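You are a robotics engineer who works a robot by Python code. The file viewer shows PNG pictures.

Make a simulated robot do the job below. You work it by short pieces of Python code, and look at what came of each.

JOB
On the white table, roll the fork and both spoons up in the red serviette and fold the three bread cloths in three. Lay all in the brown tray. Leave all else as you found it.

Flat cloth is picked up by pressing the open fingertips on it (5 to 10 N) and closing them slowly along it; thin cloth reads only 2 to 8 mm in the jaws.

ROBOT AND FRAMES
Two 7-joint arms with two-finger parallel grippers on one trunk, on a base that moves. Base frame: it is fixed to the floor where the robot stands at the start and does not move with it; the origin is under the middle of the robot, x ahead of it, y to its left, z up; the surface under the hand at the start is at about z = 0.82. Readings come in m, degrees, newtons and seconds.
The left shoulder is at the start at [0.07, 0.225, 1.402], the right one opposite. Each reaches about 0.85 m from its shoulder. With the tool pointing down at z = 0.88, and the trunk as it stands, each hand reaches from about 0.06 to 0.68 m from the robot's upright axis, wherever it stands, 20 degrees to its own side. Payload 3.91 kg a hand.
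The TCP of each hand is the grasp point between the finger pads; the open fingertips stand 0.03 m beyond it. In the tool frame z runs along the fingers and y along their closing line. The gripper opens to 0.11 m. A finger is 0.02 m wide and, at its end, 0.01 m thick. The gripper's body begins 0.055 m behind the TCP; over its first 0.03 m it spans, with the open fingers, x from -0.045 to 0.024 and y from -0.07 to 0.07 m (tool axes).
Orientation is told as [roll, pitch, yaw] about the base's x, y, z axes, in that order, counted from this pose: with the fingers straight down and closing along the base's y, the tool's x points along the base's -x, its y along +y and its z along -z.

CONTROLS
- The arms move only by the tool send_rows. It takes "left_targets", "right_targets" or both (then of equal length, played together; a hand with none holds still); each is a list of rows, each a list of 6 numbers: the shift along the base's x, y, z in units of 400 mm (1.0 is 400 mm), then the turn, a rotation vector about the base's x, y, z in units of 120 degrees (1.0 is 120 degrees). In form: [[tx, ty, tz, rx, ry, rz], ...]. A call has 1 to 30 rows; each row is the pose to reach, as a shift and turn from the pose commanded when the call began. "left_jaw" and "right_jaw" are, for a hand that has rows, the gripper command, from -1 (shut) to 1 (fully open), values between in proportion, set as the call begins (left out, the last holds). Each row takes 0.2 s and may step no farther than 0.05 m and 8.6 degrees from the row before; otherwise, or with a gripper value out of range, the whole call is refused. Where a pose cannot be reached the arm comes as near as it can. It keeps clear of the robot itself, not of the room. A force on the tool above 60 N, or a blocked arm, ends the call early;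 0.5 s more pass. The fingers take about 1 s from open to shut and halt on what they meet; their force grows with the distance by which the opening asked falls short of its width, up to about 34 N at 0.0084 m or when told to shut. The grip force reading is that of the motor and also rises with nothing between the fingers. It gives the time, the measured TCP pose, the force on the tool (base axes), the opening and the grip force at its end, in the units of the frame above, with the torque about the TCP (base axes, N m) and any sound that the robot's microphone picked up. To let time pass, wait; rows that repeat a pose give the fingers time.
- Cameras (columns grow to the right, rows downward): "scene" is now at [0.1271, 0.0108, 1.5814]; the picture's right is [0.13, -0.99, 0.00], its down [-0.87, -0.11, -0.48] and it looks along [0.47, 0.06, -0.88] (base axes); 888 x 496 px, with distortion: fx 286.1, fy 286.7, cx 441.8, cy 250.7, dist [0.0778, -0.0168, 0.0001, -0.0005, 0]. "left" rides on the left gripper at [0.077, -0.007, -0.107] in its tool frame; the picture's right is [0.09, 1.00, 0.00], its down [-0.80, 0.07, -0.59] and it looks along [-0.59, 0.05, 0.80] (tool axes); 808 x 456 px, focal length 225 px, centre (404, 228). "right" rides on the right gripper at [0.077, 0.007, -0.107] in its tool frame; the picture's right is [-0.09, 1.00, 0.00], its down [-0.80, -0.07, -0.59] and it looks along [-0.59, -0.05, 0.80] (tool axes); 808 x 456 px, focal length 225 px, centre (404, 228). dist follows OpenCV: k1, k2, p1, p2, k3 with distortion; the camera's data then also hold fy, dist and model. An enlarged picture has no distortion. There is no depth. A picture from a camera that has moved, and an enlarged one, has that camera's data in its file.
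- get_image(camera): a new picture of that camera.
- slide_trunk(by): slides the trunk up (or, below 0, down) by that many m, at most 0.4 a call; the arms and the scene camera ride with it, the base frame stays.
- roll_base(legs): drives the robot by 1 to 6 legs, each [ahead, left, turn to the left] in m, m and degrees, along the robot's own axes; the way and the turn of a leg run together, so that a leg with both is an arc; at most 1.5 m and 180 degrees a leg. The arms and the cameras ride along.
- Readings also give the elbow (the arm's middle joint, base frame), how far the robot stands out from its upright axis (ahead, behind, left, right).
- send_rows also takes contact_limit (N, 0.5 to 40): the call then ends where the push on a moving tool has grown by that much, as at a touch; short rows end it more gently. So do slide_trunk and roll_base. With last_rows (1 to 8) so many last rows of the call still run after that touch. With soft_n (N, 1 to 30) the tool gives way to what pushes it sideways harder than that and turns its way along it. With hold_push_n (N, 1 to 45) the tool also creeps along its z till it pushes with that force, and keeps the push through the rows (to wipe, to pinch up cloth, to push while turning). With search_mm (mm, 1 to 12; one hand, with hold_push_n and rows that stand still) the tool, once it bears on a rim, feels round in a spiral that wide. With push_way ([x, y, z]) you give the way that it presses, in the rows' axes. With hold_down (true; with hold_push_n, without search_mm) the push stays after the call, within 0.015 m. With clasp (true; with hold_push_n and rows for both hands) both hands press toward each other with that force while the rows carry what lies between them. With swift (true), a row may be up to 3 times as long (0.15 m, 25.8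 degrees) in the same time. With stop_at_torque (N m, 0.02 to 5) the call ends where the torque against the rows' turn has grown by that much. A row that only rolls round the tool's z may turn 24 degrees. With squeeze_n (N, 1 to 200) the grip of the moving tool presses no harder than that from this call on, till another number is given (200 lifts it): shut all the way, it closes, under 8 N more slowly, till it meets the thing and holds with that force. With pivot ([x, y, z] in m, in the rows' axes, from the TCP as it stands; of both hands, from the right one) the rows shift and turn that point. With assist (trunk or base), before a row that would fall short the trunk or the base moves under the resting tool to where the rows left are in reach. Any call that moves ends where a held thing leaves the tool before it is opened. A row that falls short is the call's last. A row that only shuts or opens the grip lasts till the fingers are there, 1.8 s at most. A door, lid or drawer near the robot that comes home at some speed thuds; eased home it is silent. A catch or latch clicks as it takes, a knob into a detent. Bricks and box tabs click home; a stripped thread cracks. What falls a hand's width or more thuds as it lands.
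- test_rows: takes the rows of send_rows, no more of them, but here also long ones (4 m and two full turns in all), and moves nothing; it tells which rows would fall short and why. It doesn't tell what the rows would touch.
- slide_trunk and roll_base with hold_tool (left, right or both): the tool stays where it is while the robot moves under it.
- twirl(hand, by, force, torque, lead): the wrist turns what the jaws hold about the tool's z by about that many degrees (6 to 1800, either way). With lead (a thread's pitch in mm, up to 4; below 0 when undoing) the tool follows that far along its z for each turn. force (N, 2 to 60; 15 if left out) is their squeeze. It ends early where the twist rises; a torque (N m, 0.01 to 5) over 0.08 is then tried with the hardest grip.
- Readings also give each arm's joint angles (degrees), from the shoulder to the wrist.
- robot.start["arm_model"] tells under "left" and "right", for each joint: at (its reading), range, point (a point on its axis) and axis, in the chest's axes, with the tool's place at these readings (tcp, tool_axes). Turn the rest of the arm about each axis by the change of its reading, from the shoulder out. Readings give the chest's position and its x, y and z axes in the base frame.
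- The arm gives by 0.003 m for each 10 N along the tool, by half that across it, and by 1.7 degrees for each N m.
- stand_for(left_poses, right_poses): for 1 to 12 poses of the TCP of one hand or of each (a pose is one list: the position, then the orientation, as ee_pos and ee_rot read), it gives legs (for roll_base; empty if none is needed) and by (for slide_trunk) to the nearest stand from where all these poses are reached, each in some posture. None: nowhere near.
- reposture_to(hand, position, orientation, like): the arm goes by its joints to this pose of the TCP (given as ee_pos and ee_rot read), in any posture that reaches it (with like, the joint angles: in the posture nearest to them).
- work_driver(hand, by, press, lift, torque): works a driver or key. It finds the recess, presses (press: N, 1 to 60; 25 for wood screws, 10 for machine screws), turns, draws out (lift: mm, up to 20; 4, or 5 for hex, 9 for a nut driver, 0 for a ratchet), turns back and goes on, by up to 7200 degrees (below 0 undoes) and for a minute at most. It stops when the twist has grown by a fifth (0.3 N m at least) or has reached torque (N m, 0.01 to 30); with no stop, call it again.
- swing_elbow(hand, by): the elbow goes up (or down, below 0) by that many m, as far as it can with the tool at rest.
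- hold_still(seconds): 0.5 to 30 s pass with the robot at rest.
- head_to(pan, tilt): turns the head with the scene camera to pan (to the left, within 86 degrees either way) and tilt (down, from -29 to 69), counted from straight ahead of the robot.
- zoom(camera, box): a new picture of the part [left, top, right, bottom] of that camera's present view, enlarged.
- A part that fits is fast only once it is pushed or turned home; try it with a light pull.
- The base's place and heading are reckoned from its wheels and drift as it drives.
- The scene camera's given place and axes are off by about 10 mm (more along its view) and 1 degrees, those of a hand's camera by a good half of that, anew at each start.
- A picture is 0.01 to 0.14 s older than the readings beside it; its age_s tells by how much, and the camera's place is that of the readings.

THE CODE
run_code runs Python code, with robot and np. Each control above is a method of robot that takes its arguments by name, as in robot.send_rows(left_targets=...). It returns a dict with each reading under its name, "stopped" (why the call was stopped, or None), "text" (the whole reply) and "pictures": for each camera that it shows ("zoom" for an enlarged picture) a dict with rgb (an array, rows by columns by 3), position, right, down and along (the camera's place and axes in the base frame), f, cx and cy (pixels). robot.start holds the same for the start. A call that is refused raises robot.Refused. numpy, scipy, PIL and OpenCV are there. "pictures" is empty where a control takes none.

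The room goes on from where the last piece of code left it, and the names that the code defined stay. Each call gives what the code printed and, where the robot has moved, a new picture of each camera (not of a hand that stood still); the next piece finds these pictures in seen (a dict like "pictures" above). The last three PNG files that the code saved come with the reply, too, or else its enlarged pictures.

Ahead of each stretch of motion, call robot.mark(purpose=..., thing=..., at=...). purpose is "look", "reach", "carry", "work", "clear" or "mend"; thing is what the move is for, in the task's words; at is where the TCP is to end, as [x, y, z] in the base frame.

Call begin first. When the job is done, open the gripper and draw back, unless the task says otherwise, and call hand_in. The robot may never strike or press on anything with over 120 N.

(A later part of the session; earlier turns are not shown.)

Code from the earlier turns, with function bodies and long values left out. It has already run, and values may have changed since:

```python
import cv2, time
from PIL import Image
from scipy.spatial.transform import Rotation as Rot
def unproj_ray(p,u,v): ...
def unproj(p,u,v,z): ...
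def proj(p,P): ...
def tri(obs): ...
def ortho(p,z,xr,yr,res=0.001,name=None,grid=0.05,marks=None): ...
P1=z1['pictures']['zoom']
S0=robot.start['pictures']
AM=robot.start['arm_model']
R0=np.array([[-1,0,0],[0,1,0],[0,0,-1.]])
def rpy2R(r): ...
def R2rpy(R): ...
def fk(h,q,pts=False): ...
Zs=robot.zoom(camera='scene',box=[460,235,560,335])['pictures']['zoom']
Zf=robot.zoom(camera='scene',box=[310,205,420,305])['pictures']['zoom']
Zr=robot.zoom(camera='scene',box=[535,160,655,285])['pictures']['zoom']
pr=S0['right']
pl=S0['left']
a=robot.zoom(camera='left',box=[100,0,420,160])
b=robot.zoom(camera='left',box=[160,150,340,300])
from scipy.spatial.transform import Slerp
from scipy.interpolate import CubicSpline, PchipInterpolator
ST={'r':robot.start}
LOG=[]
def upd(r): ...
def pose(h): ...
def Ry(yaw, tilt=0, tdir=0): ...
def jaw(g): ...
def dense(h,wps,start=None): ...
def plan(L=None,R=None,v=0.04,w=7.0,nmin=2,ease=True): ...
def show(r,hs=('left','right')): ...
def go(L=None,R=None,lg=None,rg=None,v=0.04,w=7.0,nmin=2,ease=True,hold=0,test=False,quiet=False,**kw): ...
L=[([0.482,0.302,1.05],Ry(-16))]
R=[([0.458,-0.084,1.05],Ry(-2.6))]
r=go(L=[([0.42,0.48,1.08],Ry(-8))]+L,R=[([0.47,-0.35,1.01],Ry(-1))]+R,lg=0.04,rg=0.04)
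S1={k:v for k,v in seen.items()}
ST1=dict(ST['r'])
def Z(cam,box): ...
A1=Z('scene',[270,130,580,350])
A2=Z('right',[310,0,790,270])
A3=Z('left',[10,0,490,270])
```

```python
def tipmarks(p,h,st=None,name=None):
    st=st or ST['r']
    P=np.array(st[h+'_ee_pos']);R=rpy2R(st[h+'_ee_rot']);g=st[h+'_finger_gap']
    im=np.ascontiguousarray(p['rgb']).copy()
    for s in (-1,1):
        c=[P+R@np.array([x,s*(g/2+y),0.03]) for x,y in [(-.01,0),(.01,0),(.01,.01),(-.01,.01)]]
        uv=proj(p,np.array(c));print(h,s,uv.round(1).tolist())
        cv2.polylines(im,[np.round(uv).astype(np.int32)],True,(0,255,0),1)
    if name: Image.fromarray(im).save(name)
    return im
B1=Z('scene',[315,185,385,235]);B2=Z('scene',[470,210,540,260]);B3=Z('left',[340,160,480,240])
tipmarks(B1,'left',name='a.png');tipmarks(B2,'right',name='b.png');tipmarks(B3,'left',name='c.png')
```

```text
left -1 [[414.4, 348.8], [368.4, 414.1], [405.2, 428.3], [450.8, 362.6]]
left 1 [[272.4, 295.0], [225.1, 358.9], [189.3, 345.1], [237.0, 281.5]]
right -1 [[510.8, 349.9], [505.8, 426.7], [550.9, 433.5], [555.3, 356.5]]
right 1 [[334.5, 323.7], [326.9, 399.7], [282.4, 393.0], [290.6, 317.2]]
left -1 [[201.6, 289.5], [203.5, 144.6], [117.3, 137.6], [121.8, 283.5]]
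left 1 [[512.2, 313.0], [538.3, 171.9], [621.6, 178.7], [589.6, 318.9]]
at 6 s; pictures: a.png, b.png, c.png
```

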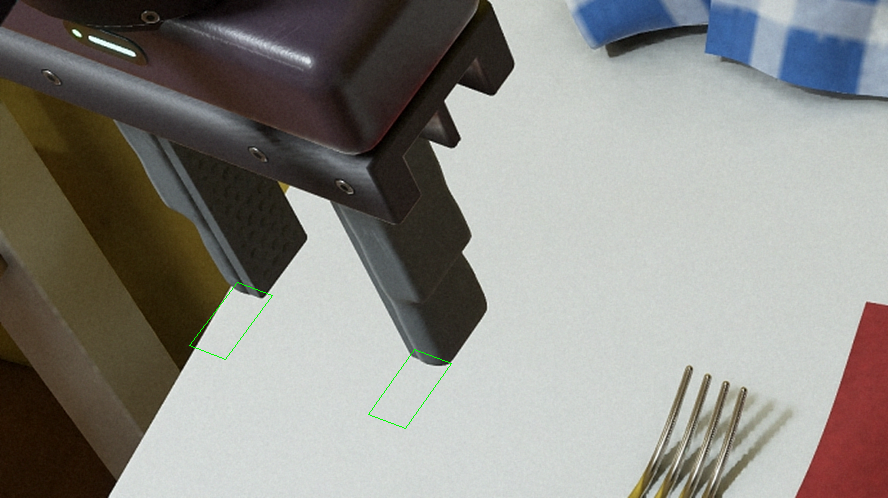

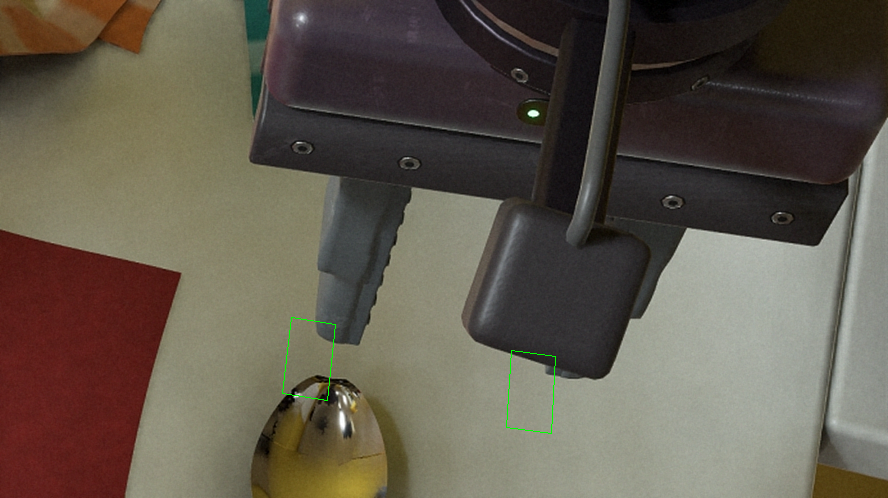

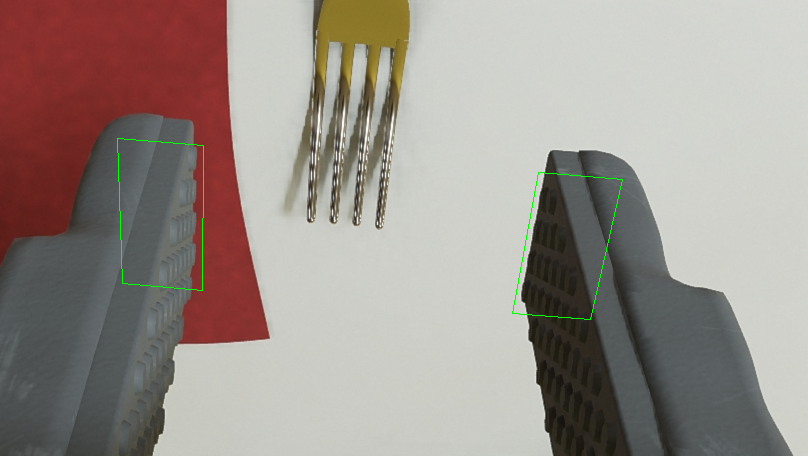

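```python
from scipy.optimize import least_squares
def corr(p,d):
    M=np.array([p['right'],p['down'],p['along']]).T
    q=dict(p);q['position']=np.array(p['position'])+M@d[:3]
    M2=M@Rot.from_rotvec(d[3:]).as_matrix()
    q['right'],q['down'],q['along']=M2[:,0],M2[:,1],M2[:,2]
    return q
aL=a['pictures']['zoom'];bL=b['pictures']['zoom']
OBS=[]  # cam, picture, name, u, v, sigma(px)
for n,uv in dict(sFL=(368,193),sFR=(563,242),sNR=(502,443),sNL=(279,376),forkH=(259,336),spH=(580,408),tsH=(621,440),oC=(460,205),tC=(581,214)).items(): OBS.append(('scene',A1,n,*uv,1.2))
for n,uv in dict(sFL=(499,347),forkH=(797,25),spH=(163,50),oC=(367,359),tC=(207,380)).items(): OBS.append(('right',A2,n,*uv,1.5))
for n,uv in dict(sNR=(169,11),sFR=(375,374),sFL=(633,369),forkH=(682,76),spH=(137,139),tsH=(35,103),oC=(518,385),tC=(386,409)).items(): OBS.append(('left',A3,n,*uv,1.5))
OBS+=[('left',aL,'sNL',197,197,1.5),('left',aL,'forkH',298,294,2),('left',bL,'sFL',310,247,2),('left',S0['left'],'sFR',62,202,1),('left',bL,'oC',105,230,3),
      ('scene',Zs,'spH',326,376,2),('scene',Zs,'tsH',416,444,2),('scene',Zs,'sNR',156,450,2),('scene',Zs,'sFR',289,10,2),('scene',Zf,'sNL',384,451,2),('scene',Zf,'sFL',581,50,2),('scene',Zf,'forkH',340,365,2)]
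# tool-fixed features: cam, picture, state, hand, feature, side, u, v, sigma
TOBS=[]
for f,s,uv in [('o',-1,(244,275)),('i',-1,(320,280)),('i',1,(496,289)),('o',1,(563,293))]: TOBS.append(('left',S1['left'],ST1,'left',f,s,*uv,1))
for f,s,uv in [('o',-1,(251,302)),('i',-1,(320,299)),('i',1,(502,288)),('o',1,(580,284))]: TOBS.append(('right',S1['right'],ST1,'right',f,s,*uv,1))
for f,s,uv in [('o',1,(302,147)),('i',1,(409,163)),('i',-1,(672,202)),('o',-1,(782,218)),('t',1,(360,343)),('t',-1,(546,372))]: TOBS.append(('scene',B2,ST1,'right',f,s,*uv,4))
for f,s,uv in [('o',-1,(345,186)),('i',-1,(258,154)),('i',1,(51,77)),('t',1,(263,297)),('f',1,(306,238))]: TOBS.append(('scene',B1,ST1,'left',f,s,*uv,4))
TOBS+=[('left',B3,ST1,'left','t',-1,192,120,4),('left',B3,ST1,'left','t',1,551,150,4),('right',A2,ST1,'right','t',-1,110,317,2),('right',A2,ST1,'right','t',1,219,309,2)]
def bundle(ztab=None):
    names=sorted({o[2] for o in OBS});X0=[]
    for n in names:
        o=[o for o in OBS if o[2]==n][0];X0.append(unproj(o[1],o[3],o[4],0.82))
    x0=np.r_[np.zeros(18),[0.024,0.057,0.033,-0.05,0.001,0.01,0.82],np.ravel(X0)]
    ci={'scene':0,'left':6,'right':12}
    def res(x):
        r=[];X=x[25:].reshape(-1,3);sx,so,si,sz,dy,tx,zt=x[18:25]
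        for c,p,n,u,v,s in OBS: r+=list((proj(corr(p,x[ci[c]:ci[c]+6]),X[names.index(n)])[0]-[u,v])/s)
        for c,p,st,h,f,sd,u,v,s in TOBS:
            g=st[h+'_finger_gap']/2+dy
            t={'o':[sx,sd*so,sz],'i':[sx,sd*si,sz],'t':[tx,sd*g,0.03],'f':[-tx,sd*g,0.03]}[f]
            P=np.array(st[h+'_ee_pos'])+rpy2R(st[h+'_ee_rot'])@t
            r+=list((proj(corr(p,x[ci[c]:ci[c]+6]),P)[0]-[u,v])/s)
        r+=list(x[0:3]/0.01)+list(x[3:6]/0.0175)
        for k in (6,12): r+=list(x[k:k+3]/0.006)+list(x[k+3:k+6]/0.01)
        r+=[(dy-0.0005)/0.001,(tx-0.01)/0.001]
        for n in names:
            if n[0]=='s' and n[1] in 'FN': r.append((X[names.index(n)][2]-zt-0.002)/0.001)
            if n[-1]=='H': r.append((X[names.index(n)][2]-zt-0.002)/0.0015)
        r.append((zt-0.82)/0.01 if ztab is None else (zt-ztab)/0.0005)
        return np.array(r)
    s=least_squares(res,x0,x_scale=0.01,loss='soft_l1',f_scale=1.5)
    x=s.x;print('rms',np.sqrt(np.mean(res(x)**2)).round(2),'tool',x[18:25].round(4))
    for c,k in ci.items(): print(c,(x[k:k+3]*1000).round(1),np.degrees(x[k+3:k+6]).round(2))
    print({n:x[25:].reshape(-1,3)[i].round(4).tolist() for i,n in enumerate(names)})
    return {c:x[k:k+6] for c,k in ci.items()},res(x)
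CAL,rr=bundle();print(rr.round(1))
def C(cam,p): return corr(p,CAL[cam])
def ZC(cam,box): return C(cam,Z(cam,box))
```

```text
rms 0.39 tool [ 0.0234  0.0458  0.0253 -0.0639  0.001   0.0097  0.8197]
scene [-3.9  7.1 -1.5] [-0.5  -0.36 -0.2 ]
left [-0.5  1.9  3. ] [-0.21  0.13  0.05]
right [-4.2 -0.4  4.5] [-0.33  0.21 -0.11]
{'forkH': [0.3955, 0.3315, 0.8228], 'oC': [0.6232, 0.111, 0.8226], 'sFL': [0.6271, 0.2421, 0.8214], 'sFR': [0.5817, -0.0345, 0.8215], 'sNL': [0.3494, 0.2933, 0.8209], 'sNR': [0.3037, 0.015, 0.8218], 'spH': [0.3561, -0.0714, 0.8225], 'tC': [0.6307, -0.0557, 0.8201], 'tsH': [0.3252, -0.1206, 0.8228]}
[ 0.5 -0.4  0.4  0.4  0.3  0.7 -0.3 -0.2 -0.3  0.3  0.4  0.9  0.6  0.6
  0.6 -0.4  0.3  0.3  0.1  0.3 -0.5 -0.4 -0.2  0.1  0.5 -0.1  0.3 -0.1
 -0.2  0.7  0.1 -0.1  0.3 -0.3  0.  -0.2  0.3 -0.5  0.4 -0.3 -0.7 -0.3
  0.1  0.3 -0.4 -0.2  0.1  0.1 -0.5 -0.1 -0.4  0.9  0.7  0.  -0.2 -0.8
 -0.1 -0.3 -0.7  0.2 -0.5 -0.1 -0.3 -0.6 -0.5  0.1 -0.1 -0.6  0.2 -0.
 -0.1 -0.7 -0.1  0.5  0.1  0.3 -0.3 -0.1  0.2 -0.8 -0.   0.5 -0.1  0.4
  0.3 -0.1  0.  -0.2  0.3 -0.2 -0.1 -0.2 -0.6 -0.1 -0.2 -0.1 -0.1  0.5
  0.2  0.4  0.1  0.2 -0.2  0.3  0.3 -0.2  0.   0.1 -0.1 -0.1  0.5  0.1
  0.3 -0.1 -0.4  0.7 -0.1 -0.5 -0.4 -0.2 -0.1  0.3  0.5 -0.4  0.2  0.1
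 -0.7 -0.1  0.8 -0.6  0.4 -0.2  0.5 -0.3  0.7 -0.3 -0.3 -0.8  0.1  0.5
  0.7 -0. ]
at 6 s; pictures: none, as the robot has not moved
```

```python
cA1,cA2,cA3=C('scene',A1),C('right',A2),C('left',A3)
cZs,cZf,cZr=C('scene',Zs),C('scene',Zf),C('scene',Zr)
np.set_printoptions(precision=4,suppress=True,linewidth=160)
print('fork neck',tri([(cZf,436,205),(cA2,646,214),(cA3,665,243)]))
print('fork tips',tri([(cZf,506,89),(cA2,574,309),(cA3,656,334)]))
print('sp neck',tri([(cZs,354,155),(cA2,174,250),(cA3,252,302)]))
print('sp tip',tri([(cZs,361,62),(cA2,176,318),(cA3,304,356)]))
print('ts neck',tri([(cZs,476,284),(cA2,69,170),(cA3,112,241)]))
print('ts tip',tri([(cZs,497,214),(cA2,68,233),(cA3,160,290)]))
cP1=C('scene',P1)
for n,(u,v) in dict(tFL=(318,28),tFR=(735,117),tNL=(127,355),tNR=(683,482)).items(): print(n,unproj(cP1,u,v,0.82))
T1=ZC('scene',[540,160,790,320]);T2=ZC('right',[0,170,340,340])
ortho(T1,0.86,(0.42,0.92),(-0.9,-0.15),0.001,'o1.png')
Image.fromarray(T1['rgb']).save('a.png');Image.fromarray(T2['rgb']).save('b.png')
```

```text
fork neck (array([0.5021, 0.3006, 0.8292]), [array([ 2.2, -2.5]), array([ 1.4, -2.8]), array([1. , 0.4])])
fork tips (array([0.5805, 0.2762, 0.8389]), [array([-0.4,  0.4]), array([-0.1,  0.6]), array([-0.1, -0.1])])
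sp neck (array([ 0.4814, -0.0776,  0.8371]), [array([-0.3, -0.3]), array([-0.2, -0.3]), array([0.2, 0.2])])
sp tip (array([ 0.5445, -0.0806,  0.8324]), [array([2.3, 0.7]), array([ 1.3, -1.5]), array([0.7, 1.6])])
ts neck (array([ 0.4137, -0.1481,  0.8356]), [array([ 0.3, -0.9]), array([-0.2, -1. ]), array([0.7, 0.3])])
ts tip (array([ 0.4586, -0.1614,  0.8287]), [array([1.5, 1.1]), array([ 1.2, -1. ]), array([0.6, 1.5])])
tFL [0.9354 0.3938 0.82  ]
tFR [ 0.8327 -0.2728  0.82  ]
tNL [0.3496 0.4856 0.82  ]
tNR [ 0.2875 -0.1902  0.82  ]
at 6 s; pictures: o1.png, a.png, b.png
```

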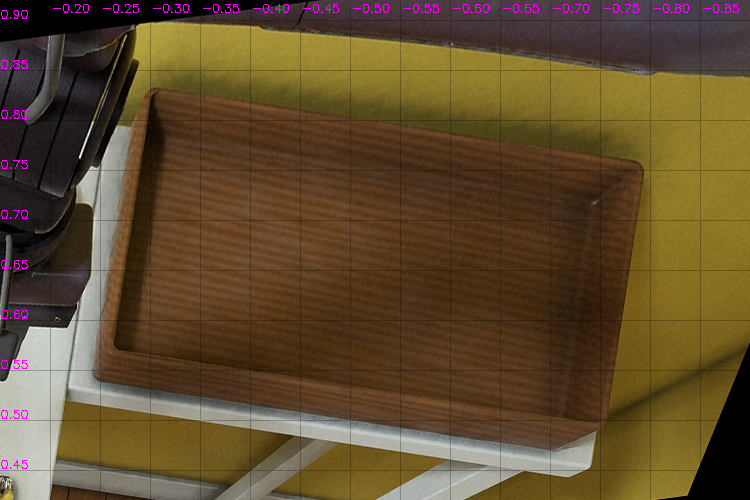

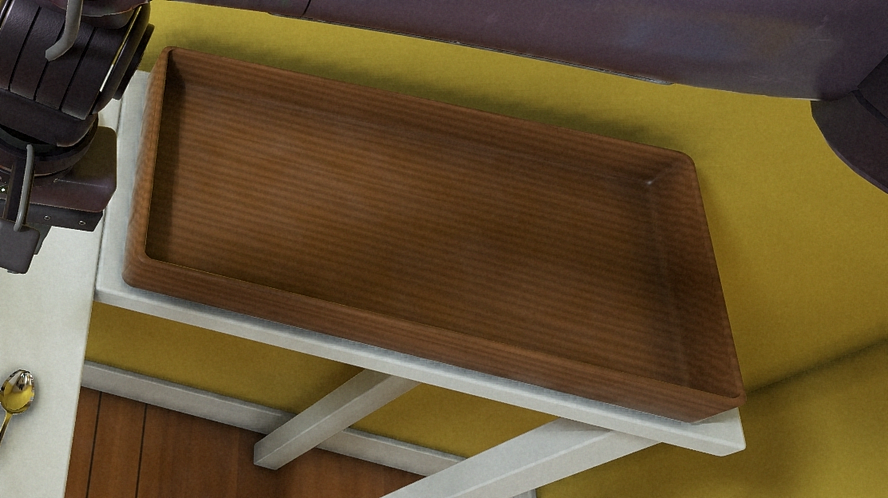

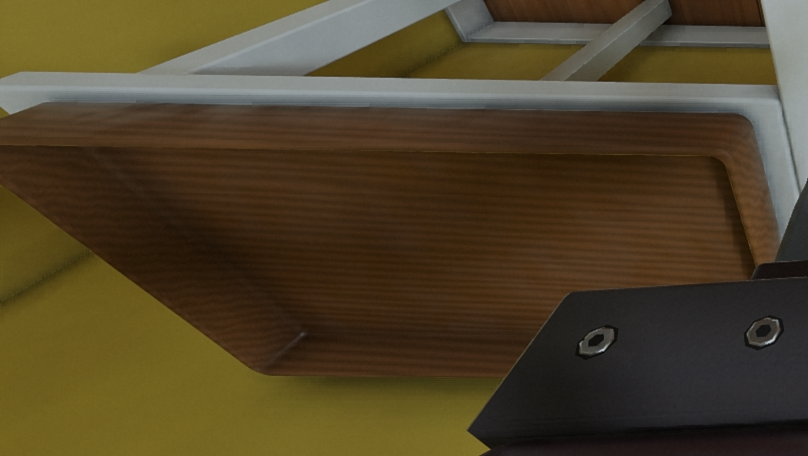

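```python
print('in top NL',tri([(T1,147,256),(T2,719,158)]))
print('out top FR',tri([(T1,692,155),(T2,258,373)]))
print('in bot FR',tri([(T1,650,183),(T2,303,334)]))
print('out bot NL',tri([(T1,127,281),(T2,746,116)]))
print('shelf NL',tri([(T1,96,290),(T2,782,100)]))
def PP(x,y,z,yaw): return [x,y,z,0,0,yaw]
Lp=[PP(.35,.26,.85,-100),PP(.62,.21,.85,-100),PP(.45,.24,.97,-100),PP(.44,.16,.86,-100)]
Rp=[PP(.315,.045,.85,80),PP(.585,0,.85,80),PP(.42,.03,.97,80),PP(.44,.1,.86,80)]
r=robot.stand_for(left_poses=Lp,right_poses=Rp);print(r['text'])
go(L=[([.4865,.3043,.853],Ry(-16.6)),([.44,.2,.92],Ry(-100)),([.35,.26,.85],None),([.62,.21,.85],None)],R=[([.456,-.076,.853],Ry(-2.8)),([.42,-.05,.92],Ry(80)),([.315,.045,.85],None),([.585,0,.85],None)],test=True,v=0.049,w=8.4)
```

```text
in top NL (array([ 0.5681, -0.2623,  0.8677]), [array([-0. , -0.5]), array([-0.2, -0.5])])
out top FR (array([ 0.7488, -0.7845,  0.8695]), [array([-0.1, -0.7]), array([-0.3, -0.4])])
in bot FR (array([ 0.7434, -0.7761,  0.8304]), [array([-0.2, -1.8]), array([-0.9, -1.5])])
out bot NL (array([ 0.5701, -0.2624,  0.8138]), [array([-0.2,  0.5]), array([-0. ,  0.9])])
shelf NL (array([ 0.5688, -0.2394,  0.7947]), [array([ 0.3, -0.8]), array([ 0.1, -1. ])])
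legs: [[0.075, 0.075, 0.0]]
by: -0.2
Traceback (most recent call last):
  File "code12", line 11, in <module>
    go(L=[([.4865,.3043,.853],Ry(-16.6)),([.44,.2,.92],Ry(-100)),([.35,.26,.85],None),([.62,.21,.85],None)],R=[([.456,-.076,.853],Ry(-2.8)),([.42,-.05,.92],Ry(80)),([.315,.045,.85],None),([.585,0,.85],None)],test=True,v=0.049,w=8.4)
    ~~^^^^^^^^^^^^^^^^^^^^^^^^^^^^^^^^^^^^^^^^^^^^^^^^^^^^^^^^^^^^^^^^^^^^^^^^^^^^^^^^^^^^^^^^^^^^^^^^^^^^^^^^^^^^^^^^^^^^^^^^^^^^^^^^^^^^^^^^^^^^^^^^^^^^^^^^^^^^^^^^^^^^^^^^^^^^^^^^^^^^^^^^^^^^^^^^^^^^^^^^^^^^^^^^^^^^^^^^^^^^^^^^^^
  File "code7", line 57, in go
    r=robot.test_rows(**a);print(len(next(iter(a.values()))),'rows:',r['text']);return r
Refused: the rows must be a list of 1 to 30 entries
at 6 s; pictures: scene
```

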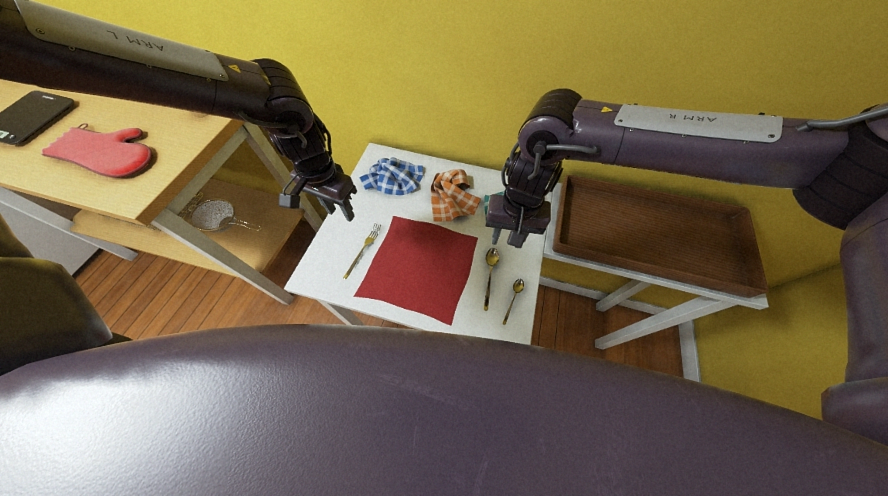

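```python
def raw(h,wps):
    p0,Rs=pose(h);out=[];Rl=Rs
    for p,R in wps:
        Rl=Rl if R is None else R
        out.append(list((np.array(p)-p0)/0.4)+list(np.degrees(Rot.from_matrix(Rl@Rs.T).as_rotvec())/120))
    return out
def tst(L=None,R=None):
    a={}
    if L: a['left_targets']=raw('left',L)
    if R: a['right_targets']=raw('right',R)
    r=robot.test_rows(**a);print(r['text']);return r
tst(L=[([.4865,.3043,.853],Ry(-16.6)),([.44,.2,.92],Ry(-100)),([.35,.26,.85],None),([.62,.21,.85],None)],R=[([.456,-.076,.853],Ry(-2.8)),([.42,-.05,.92],Ry(80)),([.315,.045,.85],None),([.585,0,.85],None)])
tst(R=[([.456,-.076,.853],Ry(-2.8)),([.42,.1,.92],Ry(80)),([.42,.13,.86],None)],L=[([.4865,.3043,.853],Ry(-16.6)),([.4865,.35,.92],Ry(-50)),([.4865,.35,.92],Ry(-50))])
tst(L=[([.44,.25,.9],Ry(-100)),([.44,.21,.855],Ry(-100))],R=[([.42,.0,.9],Ry(80)),([.415,.07,.855],Ry(80))])
for Lq,Rq in [(Lp[:3],Rp[:3]),(Lp[:1],Rp[:1]),(Lp[1:2],Rp[1:2])]:
    print(robot.stand_for(left_poses=Lq,right_poses=Rq)['text'])
```

```text
left hand would fall short: row 1, 2, 3, 4 (row 1: joint 1, 2 at its end (1 is at the shoulder); short by 0.147 m and 0.0 degrees; another posture of the arm reaches the last pose; with assist the robot looks for a place from which the rows are in reach)
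right hand would fall short: row 4 (row 4: joint 3 at its end (1 is at the shoulder); short by 0.044 m and 0.0 degrees; the last pose is in reach with the trunk moved by -0.15 m; with assist the robot looks for a place from which the rows are in reach)
left hand would fall short: row 1, 2, 3 (row 1: joint 1, 2 at its end (1 is at the shoulder); short by 0.147 m and 0.0 degrees; another posture of the arm reaches the last pose; with assist the robot looks for a place from which the rows are in reach)
right hand would fall short: row 3 (row 3: the arm would meet the robot's body; short by 0.021 m and 0.0 degrees; the last pose is in reach with the trunk moved by -0.05 m; with assist the robot looks for a place from which the rows are in reach)
left hand would fall short: row 1, 2 (row 1: joint 1, 2 at its end (1 is at the shoulder); short by 0.106 m and 54.0 degrees; another posture of the arm reaches the last pose; with assist the robot looks for a place from which the rows are in reach)
legs: [[0.075, 0.075, 0.0]]
by: -0.2
legs: []
by: 0.0
legs: [[0.075, 0.075, 0.0]]
by: -0.2
at 6 s; pictures: scene
```

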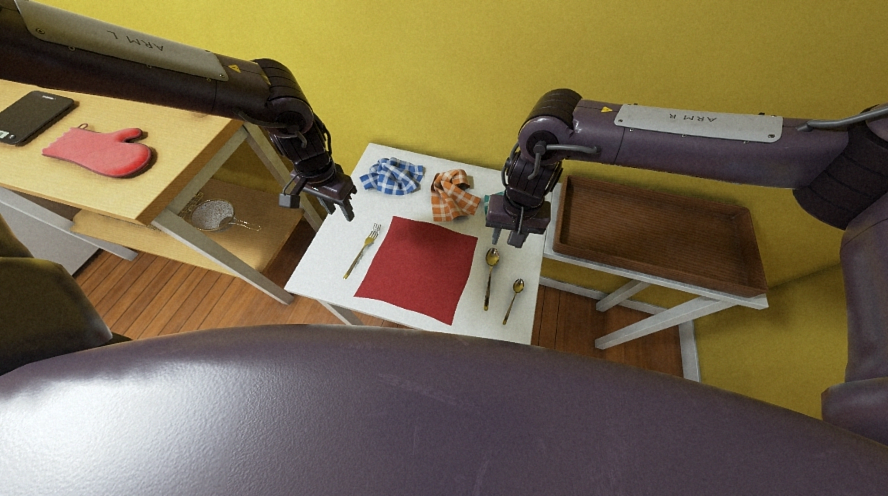

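```python
def rodr(a,t):
    K=np.array([[0,-a[2],a[1]],[a[2],0,-a[0]],[-a[1],a[0],0]]);return np.eye(3)+np.sin(t)*K+(1-np.cos(t))*K@K
_AX={h:np.array(AM[h]['axis'])/np.linalg.norm(AM[h]['axis'],axis=1)[:,None] for h in AM}
def fk(h,q,pts=False):
    m=AM[h];R=np.eye(3);t=np.zeros(3);P=[];A=[]
    for i in range(7):
        a=_AX[h][i];p=np.array(m['point'][i]);P.append(R@p+t);A.append(R@a)
        Ri=rodr(a,np.radians(q[i]-m['at'][i]));t=R@(p-Ri@p)+t;R=R@Ri
    pos=R@np.array(m['tcp'])+t;Rt=R@np.array(m['tool_axes']).T
    return (pos,Rt,np.array(P),np.array(A)) if pts else (pos,Rt)
def ik(h,p,R,q0,it=80,cent=0.15):
    rg=np.array(AM[h]['range']);q=np.array(q0,float);mid=rg.mean(1);hw=(rg[:,1]-rg[:,0])/2
    for k in range(it):
        pos,Rt,P,A=fk(h,q,True)
        E=R@Rt.T;e=np.r_[p-pos,0.3*Rot.from_matrix(E).as_rotvec()]
        J=np.vstack([np.cross(A,pos-P).T,0.3*A.T])
        Jp=J.T@np.linalg.inv(J@J.T+1e-4*np.eye(6))
        u=(q-mid)/hw;g=-cent*u**5*(k<it-15)
        dq=Jp@e+(np.eye(7)-Jp@J)@g
        dq*=min(1,0.25/np.abs(dq).max())
        q=np.clip(q+np.degrees(dq),rg[:,0],rg[:,1])
    pos,Rt=fk(h,q)
    return q,np.linalg.norm(p-pos),np.degrees(Rot.from_matrix(R@Rt.T).magnitude())
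def tochest(p,R,base=None,cz=None):
    if base is None:
        c=np.array(ST['r']['chest position']);M=np.array(ST['r']['chest axes']).T
    else:
        M=Rot.from_euler('z',base[2],degrees=True).as_matrix();c=np.array([base[0],base[1],cz])+M@[0.009,0,0]
    return M.T@(np.array(p)-c),M.T@R
for cz in (1.40,1.30,1.22):
    print('chest',cz)
    for x,y,z in [(.33,.12,.85),(.45,.06,.85),(.55,.12,.85),(.62,.12,.85),(.68,.12,.85),(.45,.12,1.0),(.45,.12,1.15),(.6,.12,1.15),(.5,-.05,.85)]:
        q,e,er=ik('left',*tochest([x,y,z],Ry(-90),(0,0,0),cz),[70,25,-90,80,-60,0,70]);print('  ',x,y,z,q.round(0),round(e,3),round(er,1))
```

```text
chest 1.4
   0.33 0.12 0.85 [ 45.  36. -91.  95. -61. -37.  50.] 0.0 0.0
   0.45 0.06 0.85 [ 55.  16. -92.  66. -64. -25.  44.] 0.0 0.0
   0.55 0.12 0.85 [ 59.   9. -89.  36. -62. -14.  23.] 0.0 0.0
   0.62 0.12 0.85 [  64.  -10. -147.    9.  -18.   53.   81.] 0.104 25.6
   0.68 0.12 0.85 [  70.   -5. -147.   16.   -2.   54.   97.] 0.145 34.9
   0.45 0.12 1.0 [  85.   31. -109.   97.  -68.   -7.   65.] 0.0 0.0
   0.45 0.12 1.15 [ 114.   31. -117.  109.  -70.   15.   75.] 0.0 0.0
   0.6 0.12 1.15 [ 106.   13. -120.   65.  -73.   26.   51.] 0.0 0.0
   0.5 -0.05 0.85 [ 52. -13. -71.  23. -60. -36.  20.] 0.0 0.0
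chest 1.3
   0.33 0.12 0.85 [  70.   37. -107.  113.  -68.  -25.   73.] 0.0 0.0
   0.45 0.06 0.85 [  75.   20. -106.   85.  -68.  -12.   65.] 0.0 0.0
   0.55 0.12 0.85 [  75.   18. -102.   61.  -68.   -4.   44.] 0.0 0.0
   0.62 0.12 0.85 [  75.   -1. -111.   23.  -67.   13.   30.] 0.0 0.0
   0.68 0.12 0.85 [  74.   -9. -147.    8.   -8.   66.   91.] 0.13 32.0
   0.45 0.12 1.0 [ 104.   31. -115.  106.  -70.    7.   73.] 0.0 0.0
   0.45 0.12 1.15 [ 131.   30. -119.  109.  -72.   31.   75.] 0.0 0.0
   0.6 0.12 1.15 [ 120.   10. -128.   65.  -74.   41.   50.] 0.0 0.0
   0.5 -0.05 0.85 [  73.   -5. -102.   52.  -71.   -7.   58.] 0.0 0.0
chest 1.22
   0.33 0.12 0.85 [  90.   37. -114.  124.  -70.  -13.   85.] 0.0 0.0
   0.45 0.06 0.85 [  91.   20. -112.   95.  -68.   -0.   75.] 0.0 0.0
   0.55 0.12 0.85 [  89.   21. -111.   73.  -70.    5.   53.] 0.0 0.0
   0.62 0.12 0.85 [  86.    8. -110.   43.  -72.   12.   38.] 0.0 0.0
   0.68 0.12 0.85 [  85.  -10. -147.   19.  -45.   58.   58.] 0.064 11.8
   0.45 0.12 1.0 [ 119.   31. -117.  110.  -71.   19.   76.] 0.0 0.0
   0.45 0.12 1.15 [ 143.   26. -121.  105.  -75.   44.   71.] 0.0 0.0
   0.6 0.12 1.15 [ 130.    3. -138.   60.  -75.   57.   46.] 0.0 0.0
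   0.5 -0.05 0.85 [  89.   -3. -111.   66.  -70.    7.   71.] 0.0 0.0
at 6 s; pictures: none, as the robot has not moved
```

```python
TH=-8.75;U=np.array([np.cos(np.radians(TH)),np.sin(np.radians(TH)),0]);V=np.array([-U[1],U[0],0]);O=np.array([0.298,0.152,0])
def W(u,v,z): return O+u*U+v*V+[0,0,z]
def T(p): p=np.array(p,float);return np.array([(p-O)@U,(p-O)@V,p[2]])
q,e,er=ik('left',*tochest([0.39,0.18,1.05],Ry(-8)),[85,35,-105,105,-68,-15,150]);print(q.round(0),e,er)
qa=np.array(ST['r']['left_joint angles']);c=np.array(ST['r']['chest position'])
for s in np.linspace(0,1,7): print((fk('left',qa+(q-qa)*s)[0]+c).round(3))
print('left table corner',unproj(C('scene',S1['scene']),152,222,0.9),unproj(C('scene',S1['scene']),152,222,1.0), tri([(C('scene',S1['scene']),152,222),(C('left',S0['left']),564,201)]))
```

```text
[  89.   48. -107.  116.  -74.   -8.  149.] 5.551115123125783e-17 6.123759373620349e-15
[0.478 0.301 1.056]
[0.441 0.46  1.105]
[0.375 0.498 1.083]
[0.353 0.426 1.03 ]
[0.366 0.302 1.01 ]
[0.378 0.202 1.025]
[0.392 0.18  1.052]
left table corner [0.464  0.8495 0.9   ] [0.4137 0.7268 1.    ] (array([0.4927, 0.9312, 0.8311]), [array([-0.3,  1.8]), array([-0.6,  2.8])])
at 6 s; pictures: none, as the robot has not moved
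```

```python
robot.mark(purpose='reach',thing='fork',at=[0.39,0.18,1.05])
r=upd(robot.reposture_to(hand='left',position=[0.39,0.18,1.05],orientation=[0,0,-8],like=[89,44,-107,116,-72,-10,149]));show(r)
robot.mark(purpose='reach',thing='fork and big spoon',at=[0.487,0.304,0.93])
r=upd(robot.roll_base(legs=[[0.074,0.188,-8.65]]));show(r);print(r['robot x, y, heading'],r['text'].split('\n')[-3:])
r=upd(robot.slide_trunk(by=-0.11));show(r);print(r['chest position'])
```

```text
t=12.7 stopped=None
  left [0.3897, 0.1797, 1.0497] [-0.1, 0.0, -8.1] F[0.7, 0.9, 1.6] gap 0.0395 grip 0.1 q[93, 47, -111, 118, -72, -7, 151]
  right [0.4573, -0.0852, 1.05] [0.1, 0.1, -2.5] F[-0.3, 0.7, 0.6] gap 0.0399 grip 0.1 q[87, 27, -102, 96, -77, -5, 162]
t=14.9 stopped=None
  left [0.5013, 0.3012, 1.0493] [-0.2, 0.0, -16.8] F[1.5, 2.2, 0.1] gap 0.0395 grip 0.1 q[93, 47, -111, 118, -72, -7, 151]
  right [0.5277, 0.0289, 1.0496] [0.0, 0.1, -11.2] F[-0.8, 0.5, 1.3] gap 0.0399 grip 0.0 q[87, 27, -102, 96, -77, -4, 162]
[0.0886, 0.1819, -8.5] ['chest position: [0.0948, 0.1824, 1.4029]', 'chest axes: [[0.9884, -0.1516, -0.005], [0.1516, 0.9884, -0.0018], [0.0052, 0.001, 1.0]]', 'head pan, tilt: [7.3, 61.2]']
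t=16.8 stopped=None
  left [0.5003, 0.2999, 0.9403] [-0.1, 0.0, -16.8] F[0.8, 0.7, 0.2] gap 0.0395 grip 0.0 q[93, 47, -111, 118, -72, -7, 151]
  right [0.5268, 0.0275, 0.9405] [0.1, 0.0, -11.2] F[1.2, 0.1, 0.2] gap 0.0399 grip 0.1 q[87, 27, -102, 96, -77, -4, 162]
[0.0927, 0.1808, 1.2929]
at 17 s; pictures: scene, right, left
```

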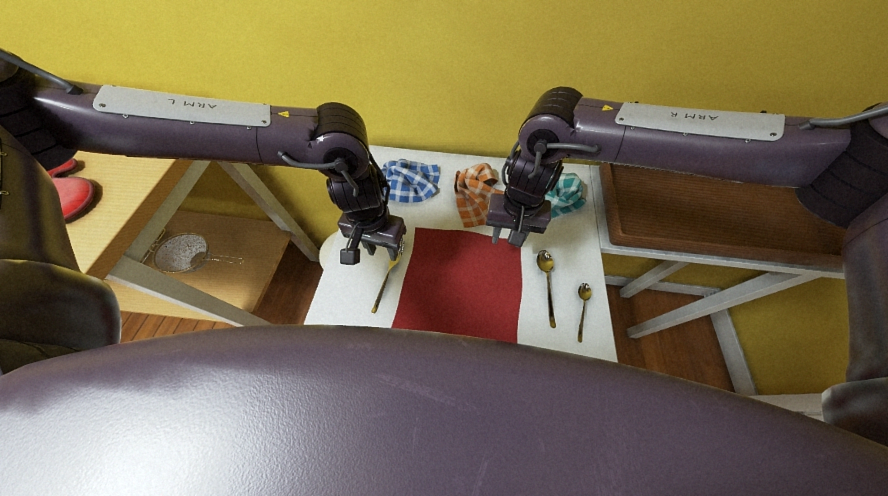

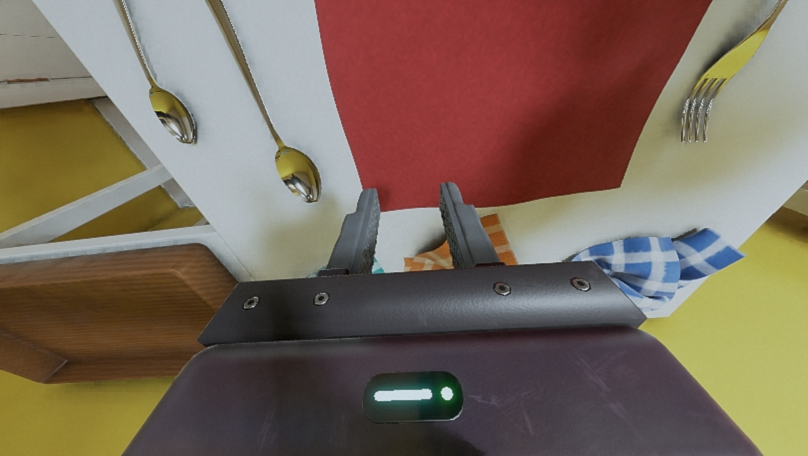

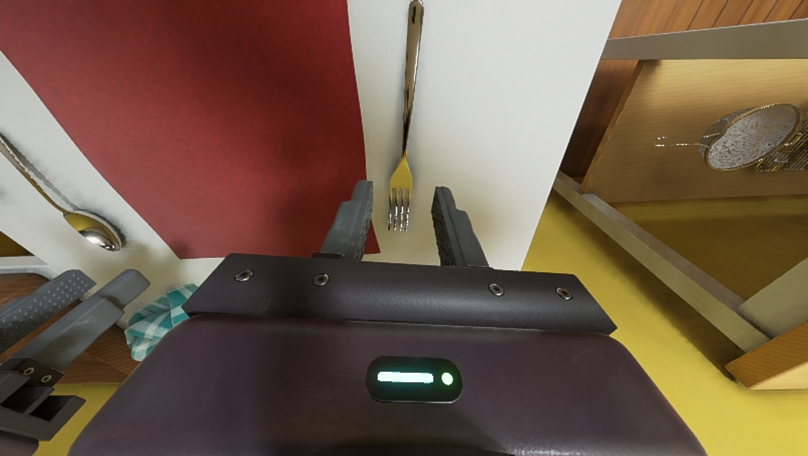

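```python
S2=dict(seen)
D1=ZC('scene',[350,205,620,350])
cl,cr=C('left',S2['left']),C('right',S2['right'])
known=dict(forkH=[0.3955,0.3315,0.8228],sFL=[0.6271,0.2421,0.8214],sFR=[0.5817,-0.0345,0.8215],spH=[0.3561,-0.0714,0.8225],tsH=[0.3252,-0.1206,0.8228],ft=[0.5805,0.2762,0.8389],spT=[0.5445,-0.0806,0.8324],tsT=[0.4586,-0.1614,0.8287],spN=[0.4814,-0.0776,0.8371],oC=[0.6232,0.111,0.8226])
def overlay(p,pts,name):
    im=np.ascontiguousarray(p['rgb']).copy()
    for P in pts:
        uv=proj(p,np.array(P,float))[0]
        if np.all(np.isfinite(uv)) and np.abs(uv).max()<5000: cv2.drawMarker(im,(int(round(uv[0])),int(round(uv[1]))),(0,255,0),cv2.MARKER_CROSS,9,1)
    Image.fromarray(im).save(name)
overlay(D1,known.values(),'a.png');overlay(cl,known.values(),'b.png');overlay(cr,known.values(),'c.png')
```

```text
at 17 s; pictures: a.png, b.png, c.png
```

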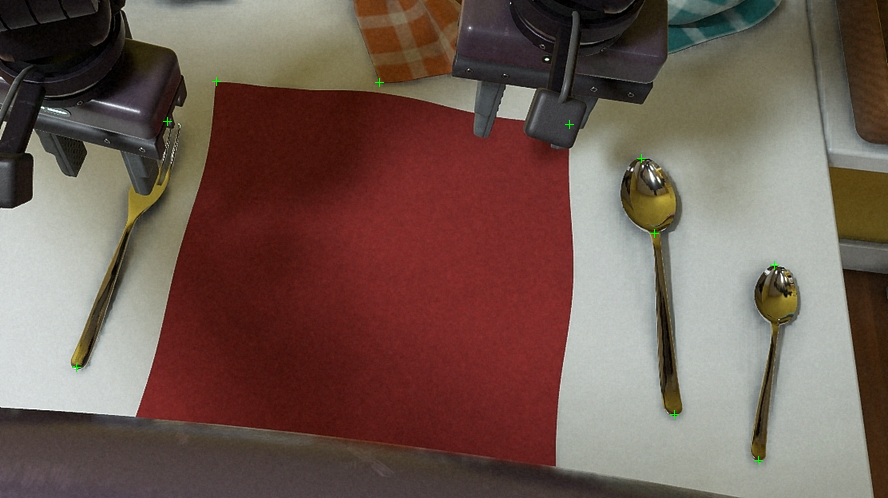

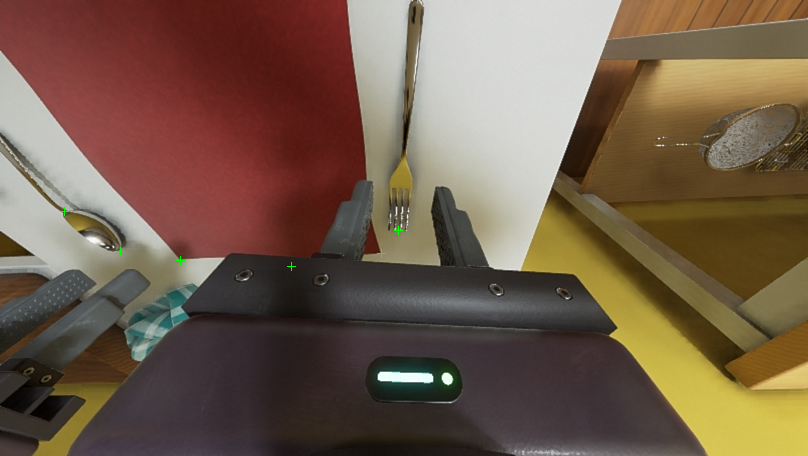

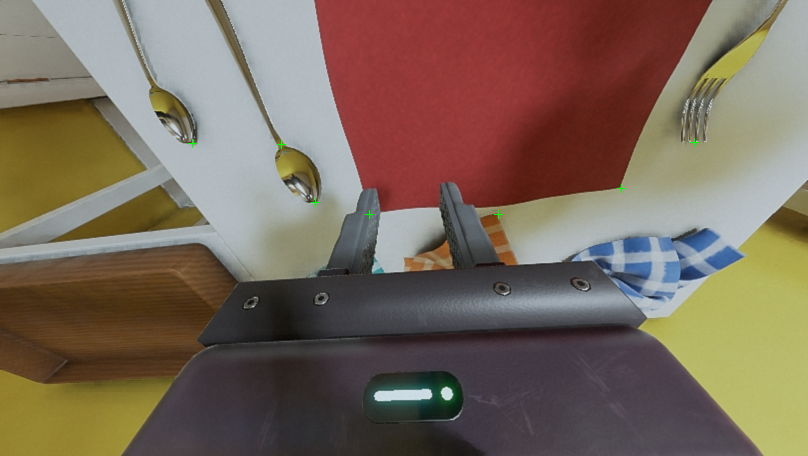

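```python
def prof(p,H,Tp,uvs):
    H=np.array(H);d=np.array(Tp)-H;d[2]=0;d/=np.linalg.norm(d);n=np.array([-d[1],d[0],0])
    for u,v in uvs:
        o,r_=unproj_ray(p,u,v);X=o+r_*((H-o)@n)/(r_@n);print('   s=%.3f z=%.4f'%((X-H)@d,X[2]))
prof(cA3,known['spH'],known['spT'],[(141,143),(165,172),(195,213),(225,262),(250,299)])
prof(cA3,known['tsH'],known['tsT'],[(40,107),(60,135),(80,170),(100,213),(112,240)])
prof(cA2,known['forkH'],known['ft'],[(790,32),(750,75),(720,115),(690,155),(660,195),(646,214)])
def along(H,Tp,s,z):
    H=np.array(H);d=np.array(Tp)-H;d[2]=0;d/=np.linalg.norm(d);P=H+d*s;P[2]=z;return P,np.degrees(np.arctan2(d[1],d[0]))
gf,yf=along(known['forkH'],known['ft'],0.088,0.8535);gs,ys=along(known['spH'],known['spT'],0.098,0.855)
print(gf,yf,gs,ys)
up=lambda p,d:np.array(p)+[0,0,d]
tst(L=[(up(gf,.04),Ry(yf)),(gf,None)],R=[(up(gs,.05),Ry(ys)),(gs,None)])
tst(L=[(up(gf,.05),Ry(yf)),(W(.194,.1,.92),Ry(TH-90)),(W(.194,.008,.857),None)],R=[(up(gs,.05),Ry(ys)),(W(.12,-.2,.92),Ry(0)),(W(.12,-.25,.92),None)])
tst(R=[(up(gs,.05),Ry(ys)),(W(.218,-.05,.92),Ry(TH+90)),(W(.218,.004,.857),None)])
```

```text
s=0.003 z=0.8227
   s=0.022 z=0.8225
   s=0.052 z=0.8248
   s=0.090 z=0.8323
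   s=0.122 z=0.8367
   s=0.003 z=0.8221
   s=0.019 z=0.8219
   s=0.042 z=0.8246
   s=0.072 z=0.8310
   s=0.092 z=0.8356
   s=0.004 z=0.8229
   s=0.025 z=0.8211
   s=0.048 z=0.8236
   s=0.072 z=0.8262
   s=0.099 z=0.8291
   s=0.113 z=0.8307
[0.4798 0.3063 0.8535] -16.642400381903162 [ 0.454  -0.0762  0.855 ] -2.7956623171242523
every row is in reach
every row is in reach
every row is in reach
at 17 s; pictures: scene
```

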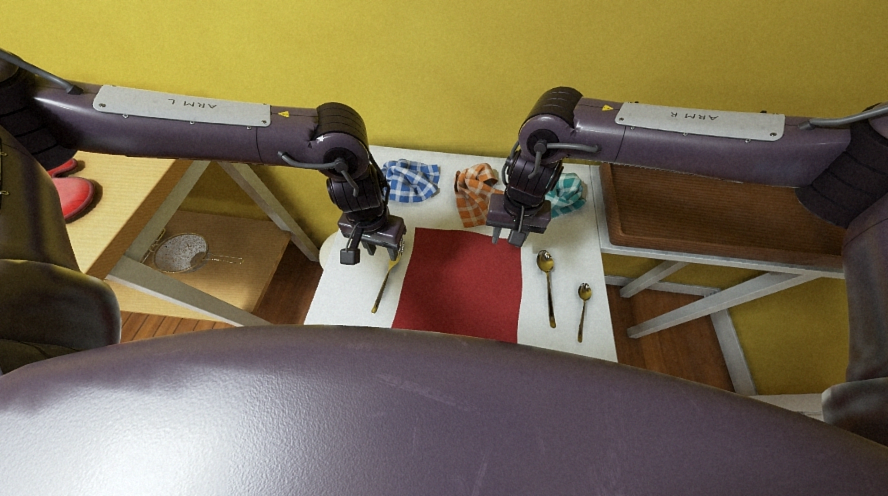

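```python
gf,yf=along(known['forkH'],known['ft'],0.096,0.8528);gs,ys=along(known['spH'],known['spT'],0.10,0.8555)
robot.mark(purpose='reach',thing='fork and big spoon',at=gf.tolist())
r=go(L=[(up(gf,.035),Ry(yf)),(gf,None)],R=[(up(gs,.04),Ry(ys)),(gs,None)],lg=0.028,rg=0.028,v=0.03)
def grip(lg=None,rg=None,n=1,**kw):
    a={}
    if lg is not None: a['left_targets']=[[0]*6]*n;a['left_jaw']=jaw(lg)
    if rg is not None: a['right_targets']=[[0]*6]*n;a['right_jaw']=jaw(rg)
    r=upd(robot.send_rows(**a,**kw));LOG.append(r);show(r,[h for h,x in (('left',lg),('right',rg)) if x is not None])
    extra=[l for l in r['text'].split('\n') if not any(l.startswith(k) for k in ('clock','left','right','trunk travel','robot x','stands out','chest','head pan'))]
    if extra: print('  >>',' | '.join(extra))
    return r
if r['stopped'] is None: r=grip(0,0)
```

```text
t=19.3 stopped=None
  left [0.4879, 0.304, 0.8525] [-0.1, 0.0, -16.8] F[2.2, 1.6, 0.2] gap 0.0277 grip 0.2 q[82, 45, -116, 110, -62, -16, 144]
  right [0.4555, -0.076, 0.8556] [0.1, 0.2, -2.6] F[-1.0, -0.7, 2.9] gap 0.0277 grip 0.0 q[82, 46, -114, 106, -62, -13, 142]
  >> left joints allow a turn about the tool's z of: [330.0, -30.0] | right joints allow a turn about the tool's z of: [30.0, -320.0] (2s real)
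t=20.2 stopped=None
  left [0.488, 0.3037, 0.853] [-0.1, 0.1, -16.8] F[2.5, 1.4, 0.0] gap 0.0065 grip 34.0 q[82, 45, -116, 110, -62, -16, 145]
  right [0.4555, -0.0761, 0.855] [0.1, 0.2, -2.6] F[-0.1, -1.0, 3.1] gap 0.0057 grip 33.9 q[82, 46, -114, 106, -62, -13, 142]
at 20 s; pictures: scene, right, left
```

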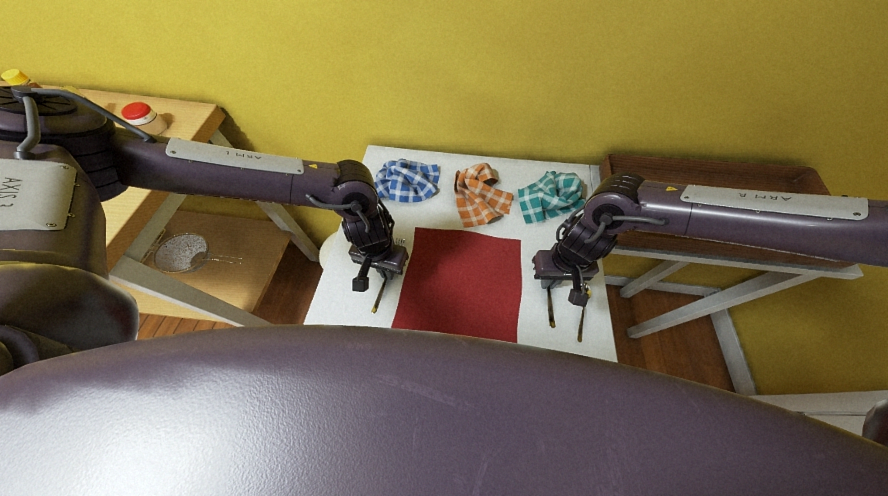

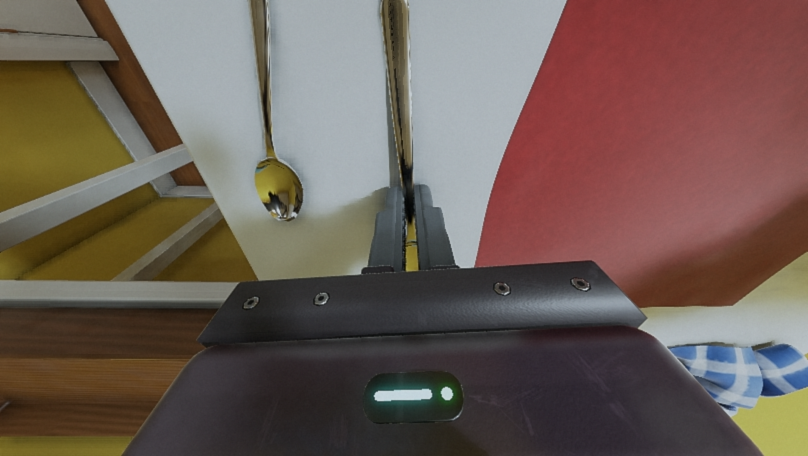

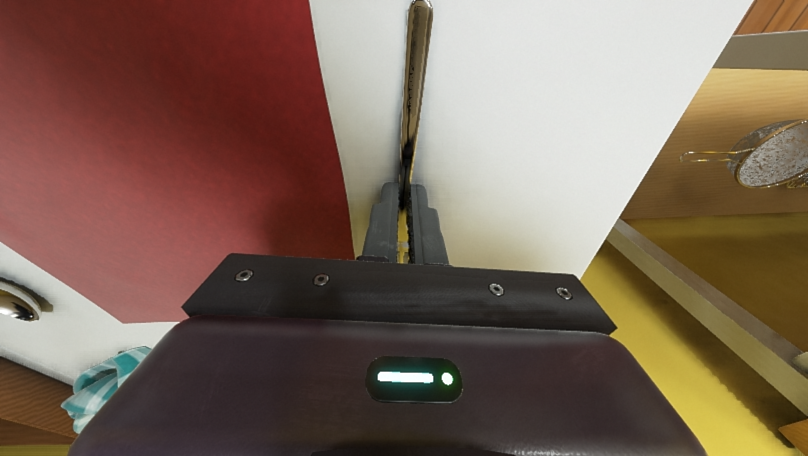

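```python
ps=W(.217,.005,.8595)
robot.mark(purpose='carry',thing='big spoon',at=ps.tolist())
r=go(R=[(up(gs,.035),Ry(ys+5)),(W(.205,-.09,.905),Ry(55)),(up(ps,.025),Ry(TH+90)),(ps,None)],v=0.04,w=8)
```

```text
t=23.9 stopped=None
  right [0.5139, 0.1239, 0.86] [0.0, -0.3, 81.1] F[0.0, 1.2, 0.6] gap 0.0057 grip 34.3 q[85, 7, -116, 85, -63, -3, 79]
  >> right joints allow a turn about the tool's z of: [100.0, -270.0] (5s real)
at 24 s; pictures: scene, right
```

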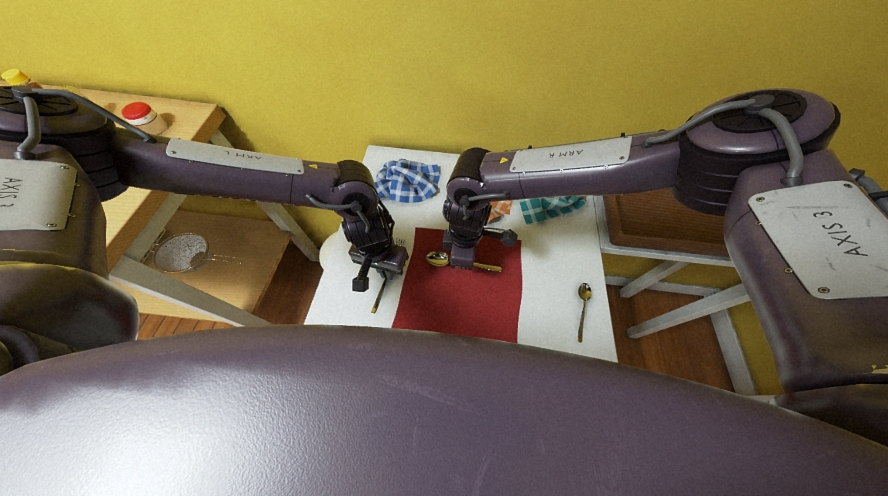

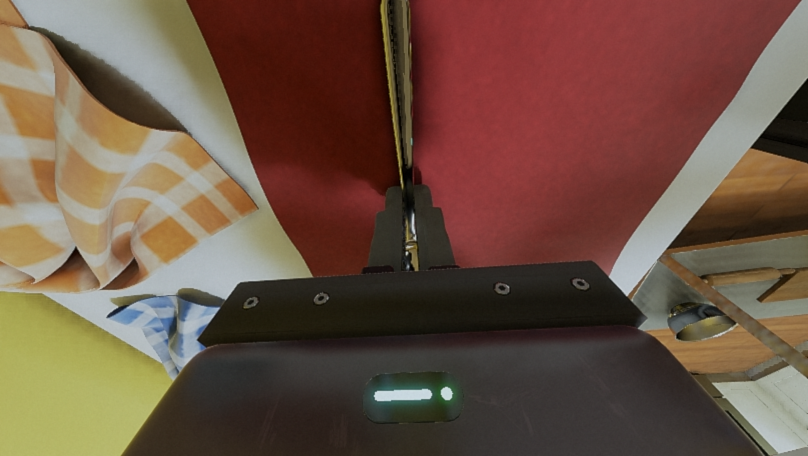

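```python
r=grip(rg=0.022)
gt,yt=along(known['tsH'],known['tsT'],0.068,0.855)
pf=W(.193,0.0,.857)
Lw=[(up(gf,.012),Ry(yf)),(up(gf,.045),Ry(yf-15)),(W(.18,.12,.905),Ry(-55)),(W(.19,.03,.9),Ry(TH-86)),(up(pf,.022),Ry(TH-90)),(pf,None)]
Rw=[(up(ps,.03),None),(W(.19,-.06,.91),Ry(62)),(W(.15,-.17,.91),Ry(25)),(up(gt,.045)+[0.004,0.015,0],Ry(yt+8)),(up(gt,.022),Ry(yt)),(gt,None)]
tst(Lw,Rw)
robot.mark(purpose='carry',thing='fork',at=pf.tolist())
r=go(Lw,Rw,rg=0.026,v=0.045,w=8)
```

```text
t=24.7 stopped=None
  right [0.5133, 0.1242, 0.86] [0.0, -0.2, 81.1] F[-0.1, -1.0, 2.3] gap 0.0217 grip 0.1 q[85, 7, -116, 85, -63, -3, 79]
every row is in reach
t=28.4 stopped=None
  left [0.4879, 0.1216, 0.8559] [0.1, -0.1, -98.2] F[0.9, 1.3, 1.6] gap 0.0065 grip 34.1 q[86, 8, -119, 92, -61, -5, 84]
  right [0.3902, -0.1414, 0.855] [-0.4, 0.2, -17.2] F[1.5, 1.5, -0.9] gap 0.0258 grip 0.0 q[81, 64, -117, 116, -60, -18, 147]
  >> left joints allow a turn about the tool's z of: [270.0, -100.0] | right joints allow a turn about the tool's z of: [30.0, -320.0] (5s real)
at 28 s; pictures: scene, right, left
```

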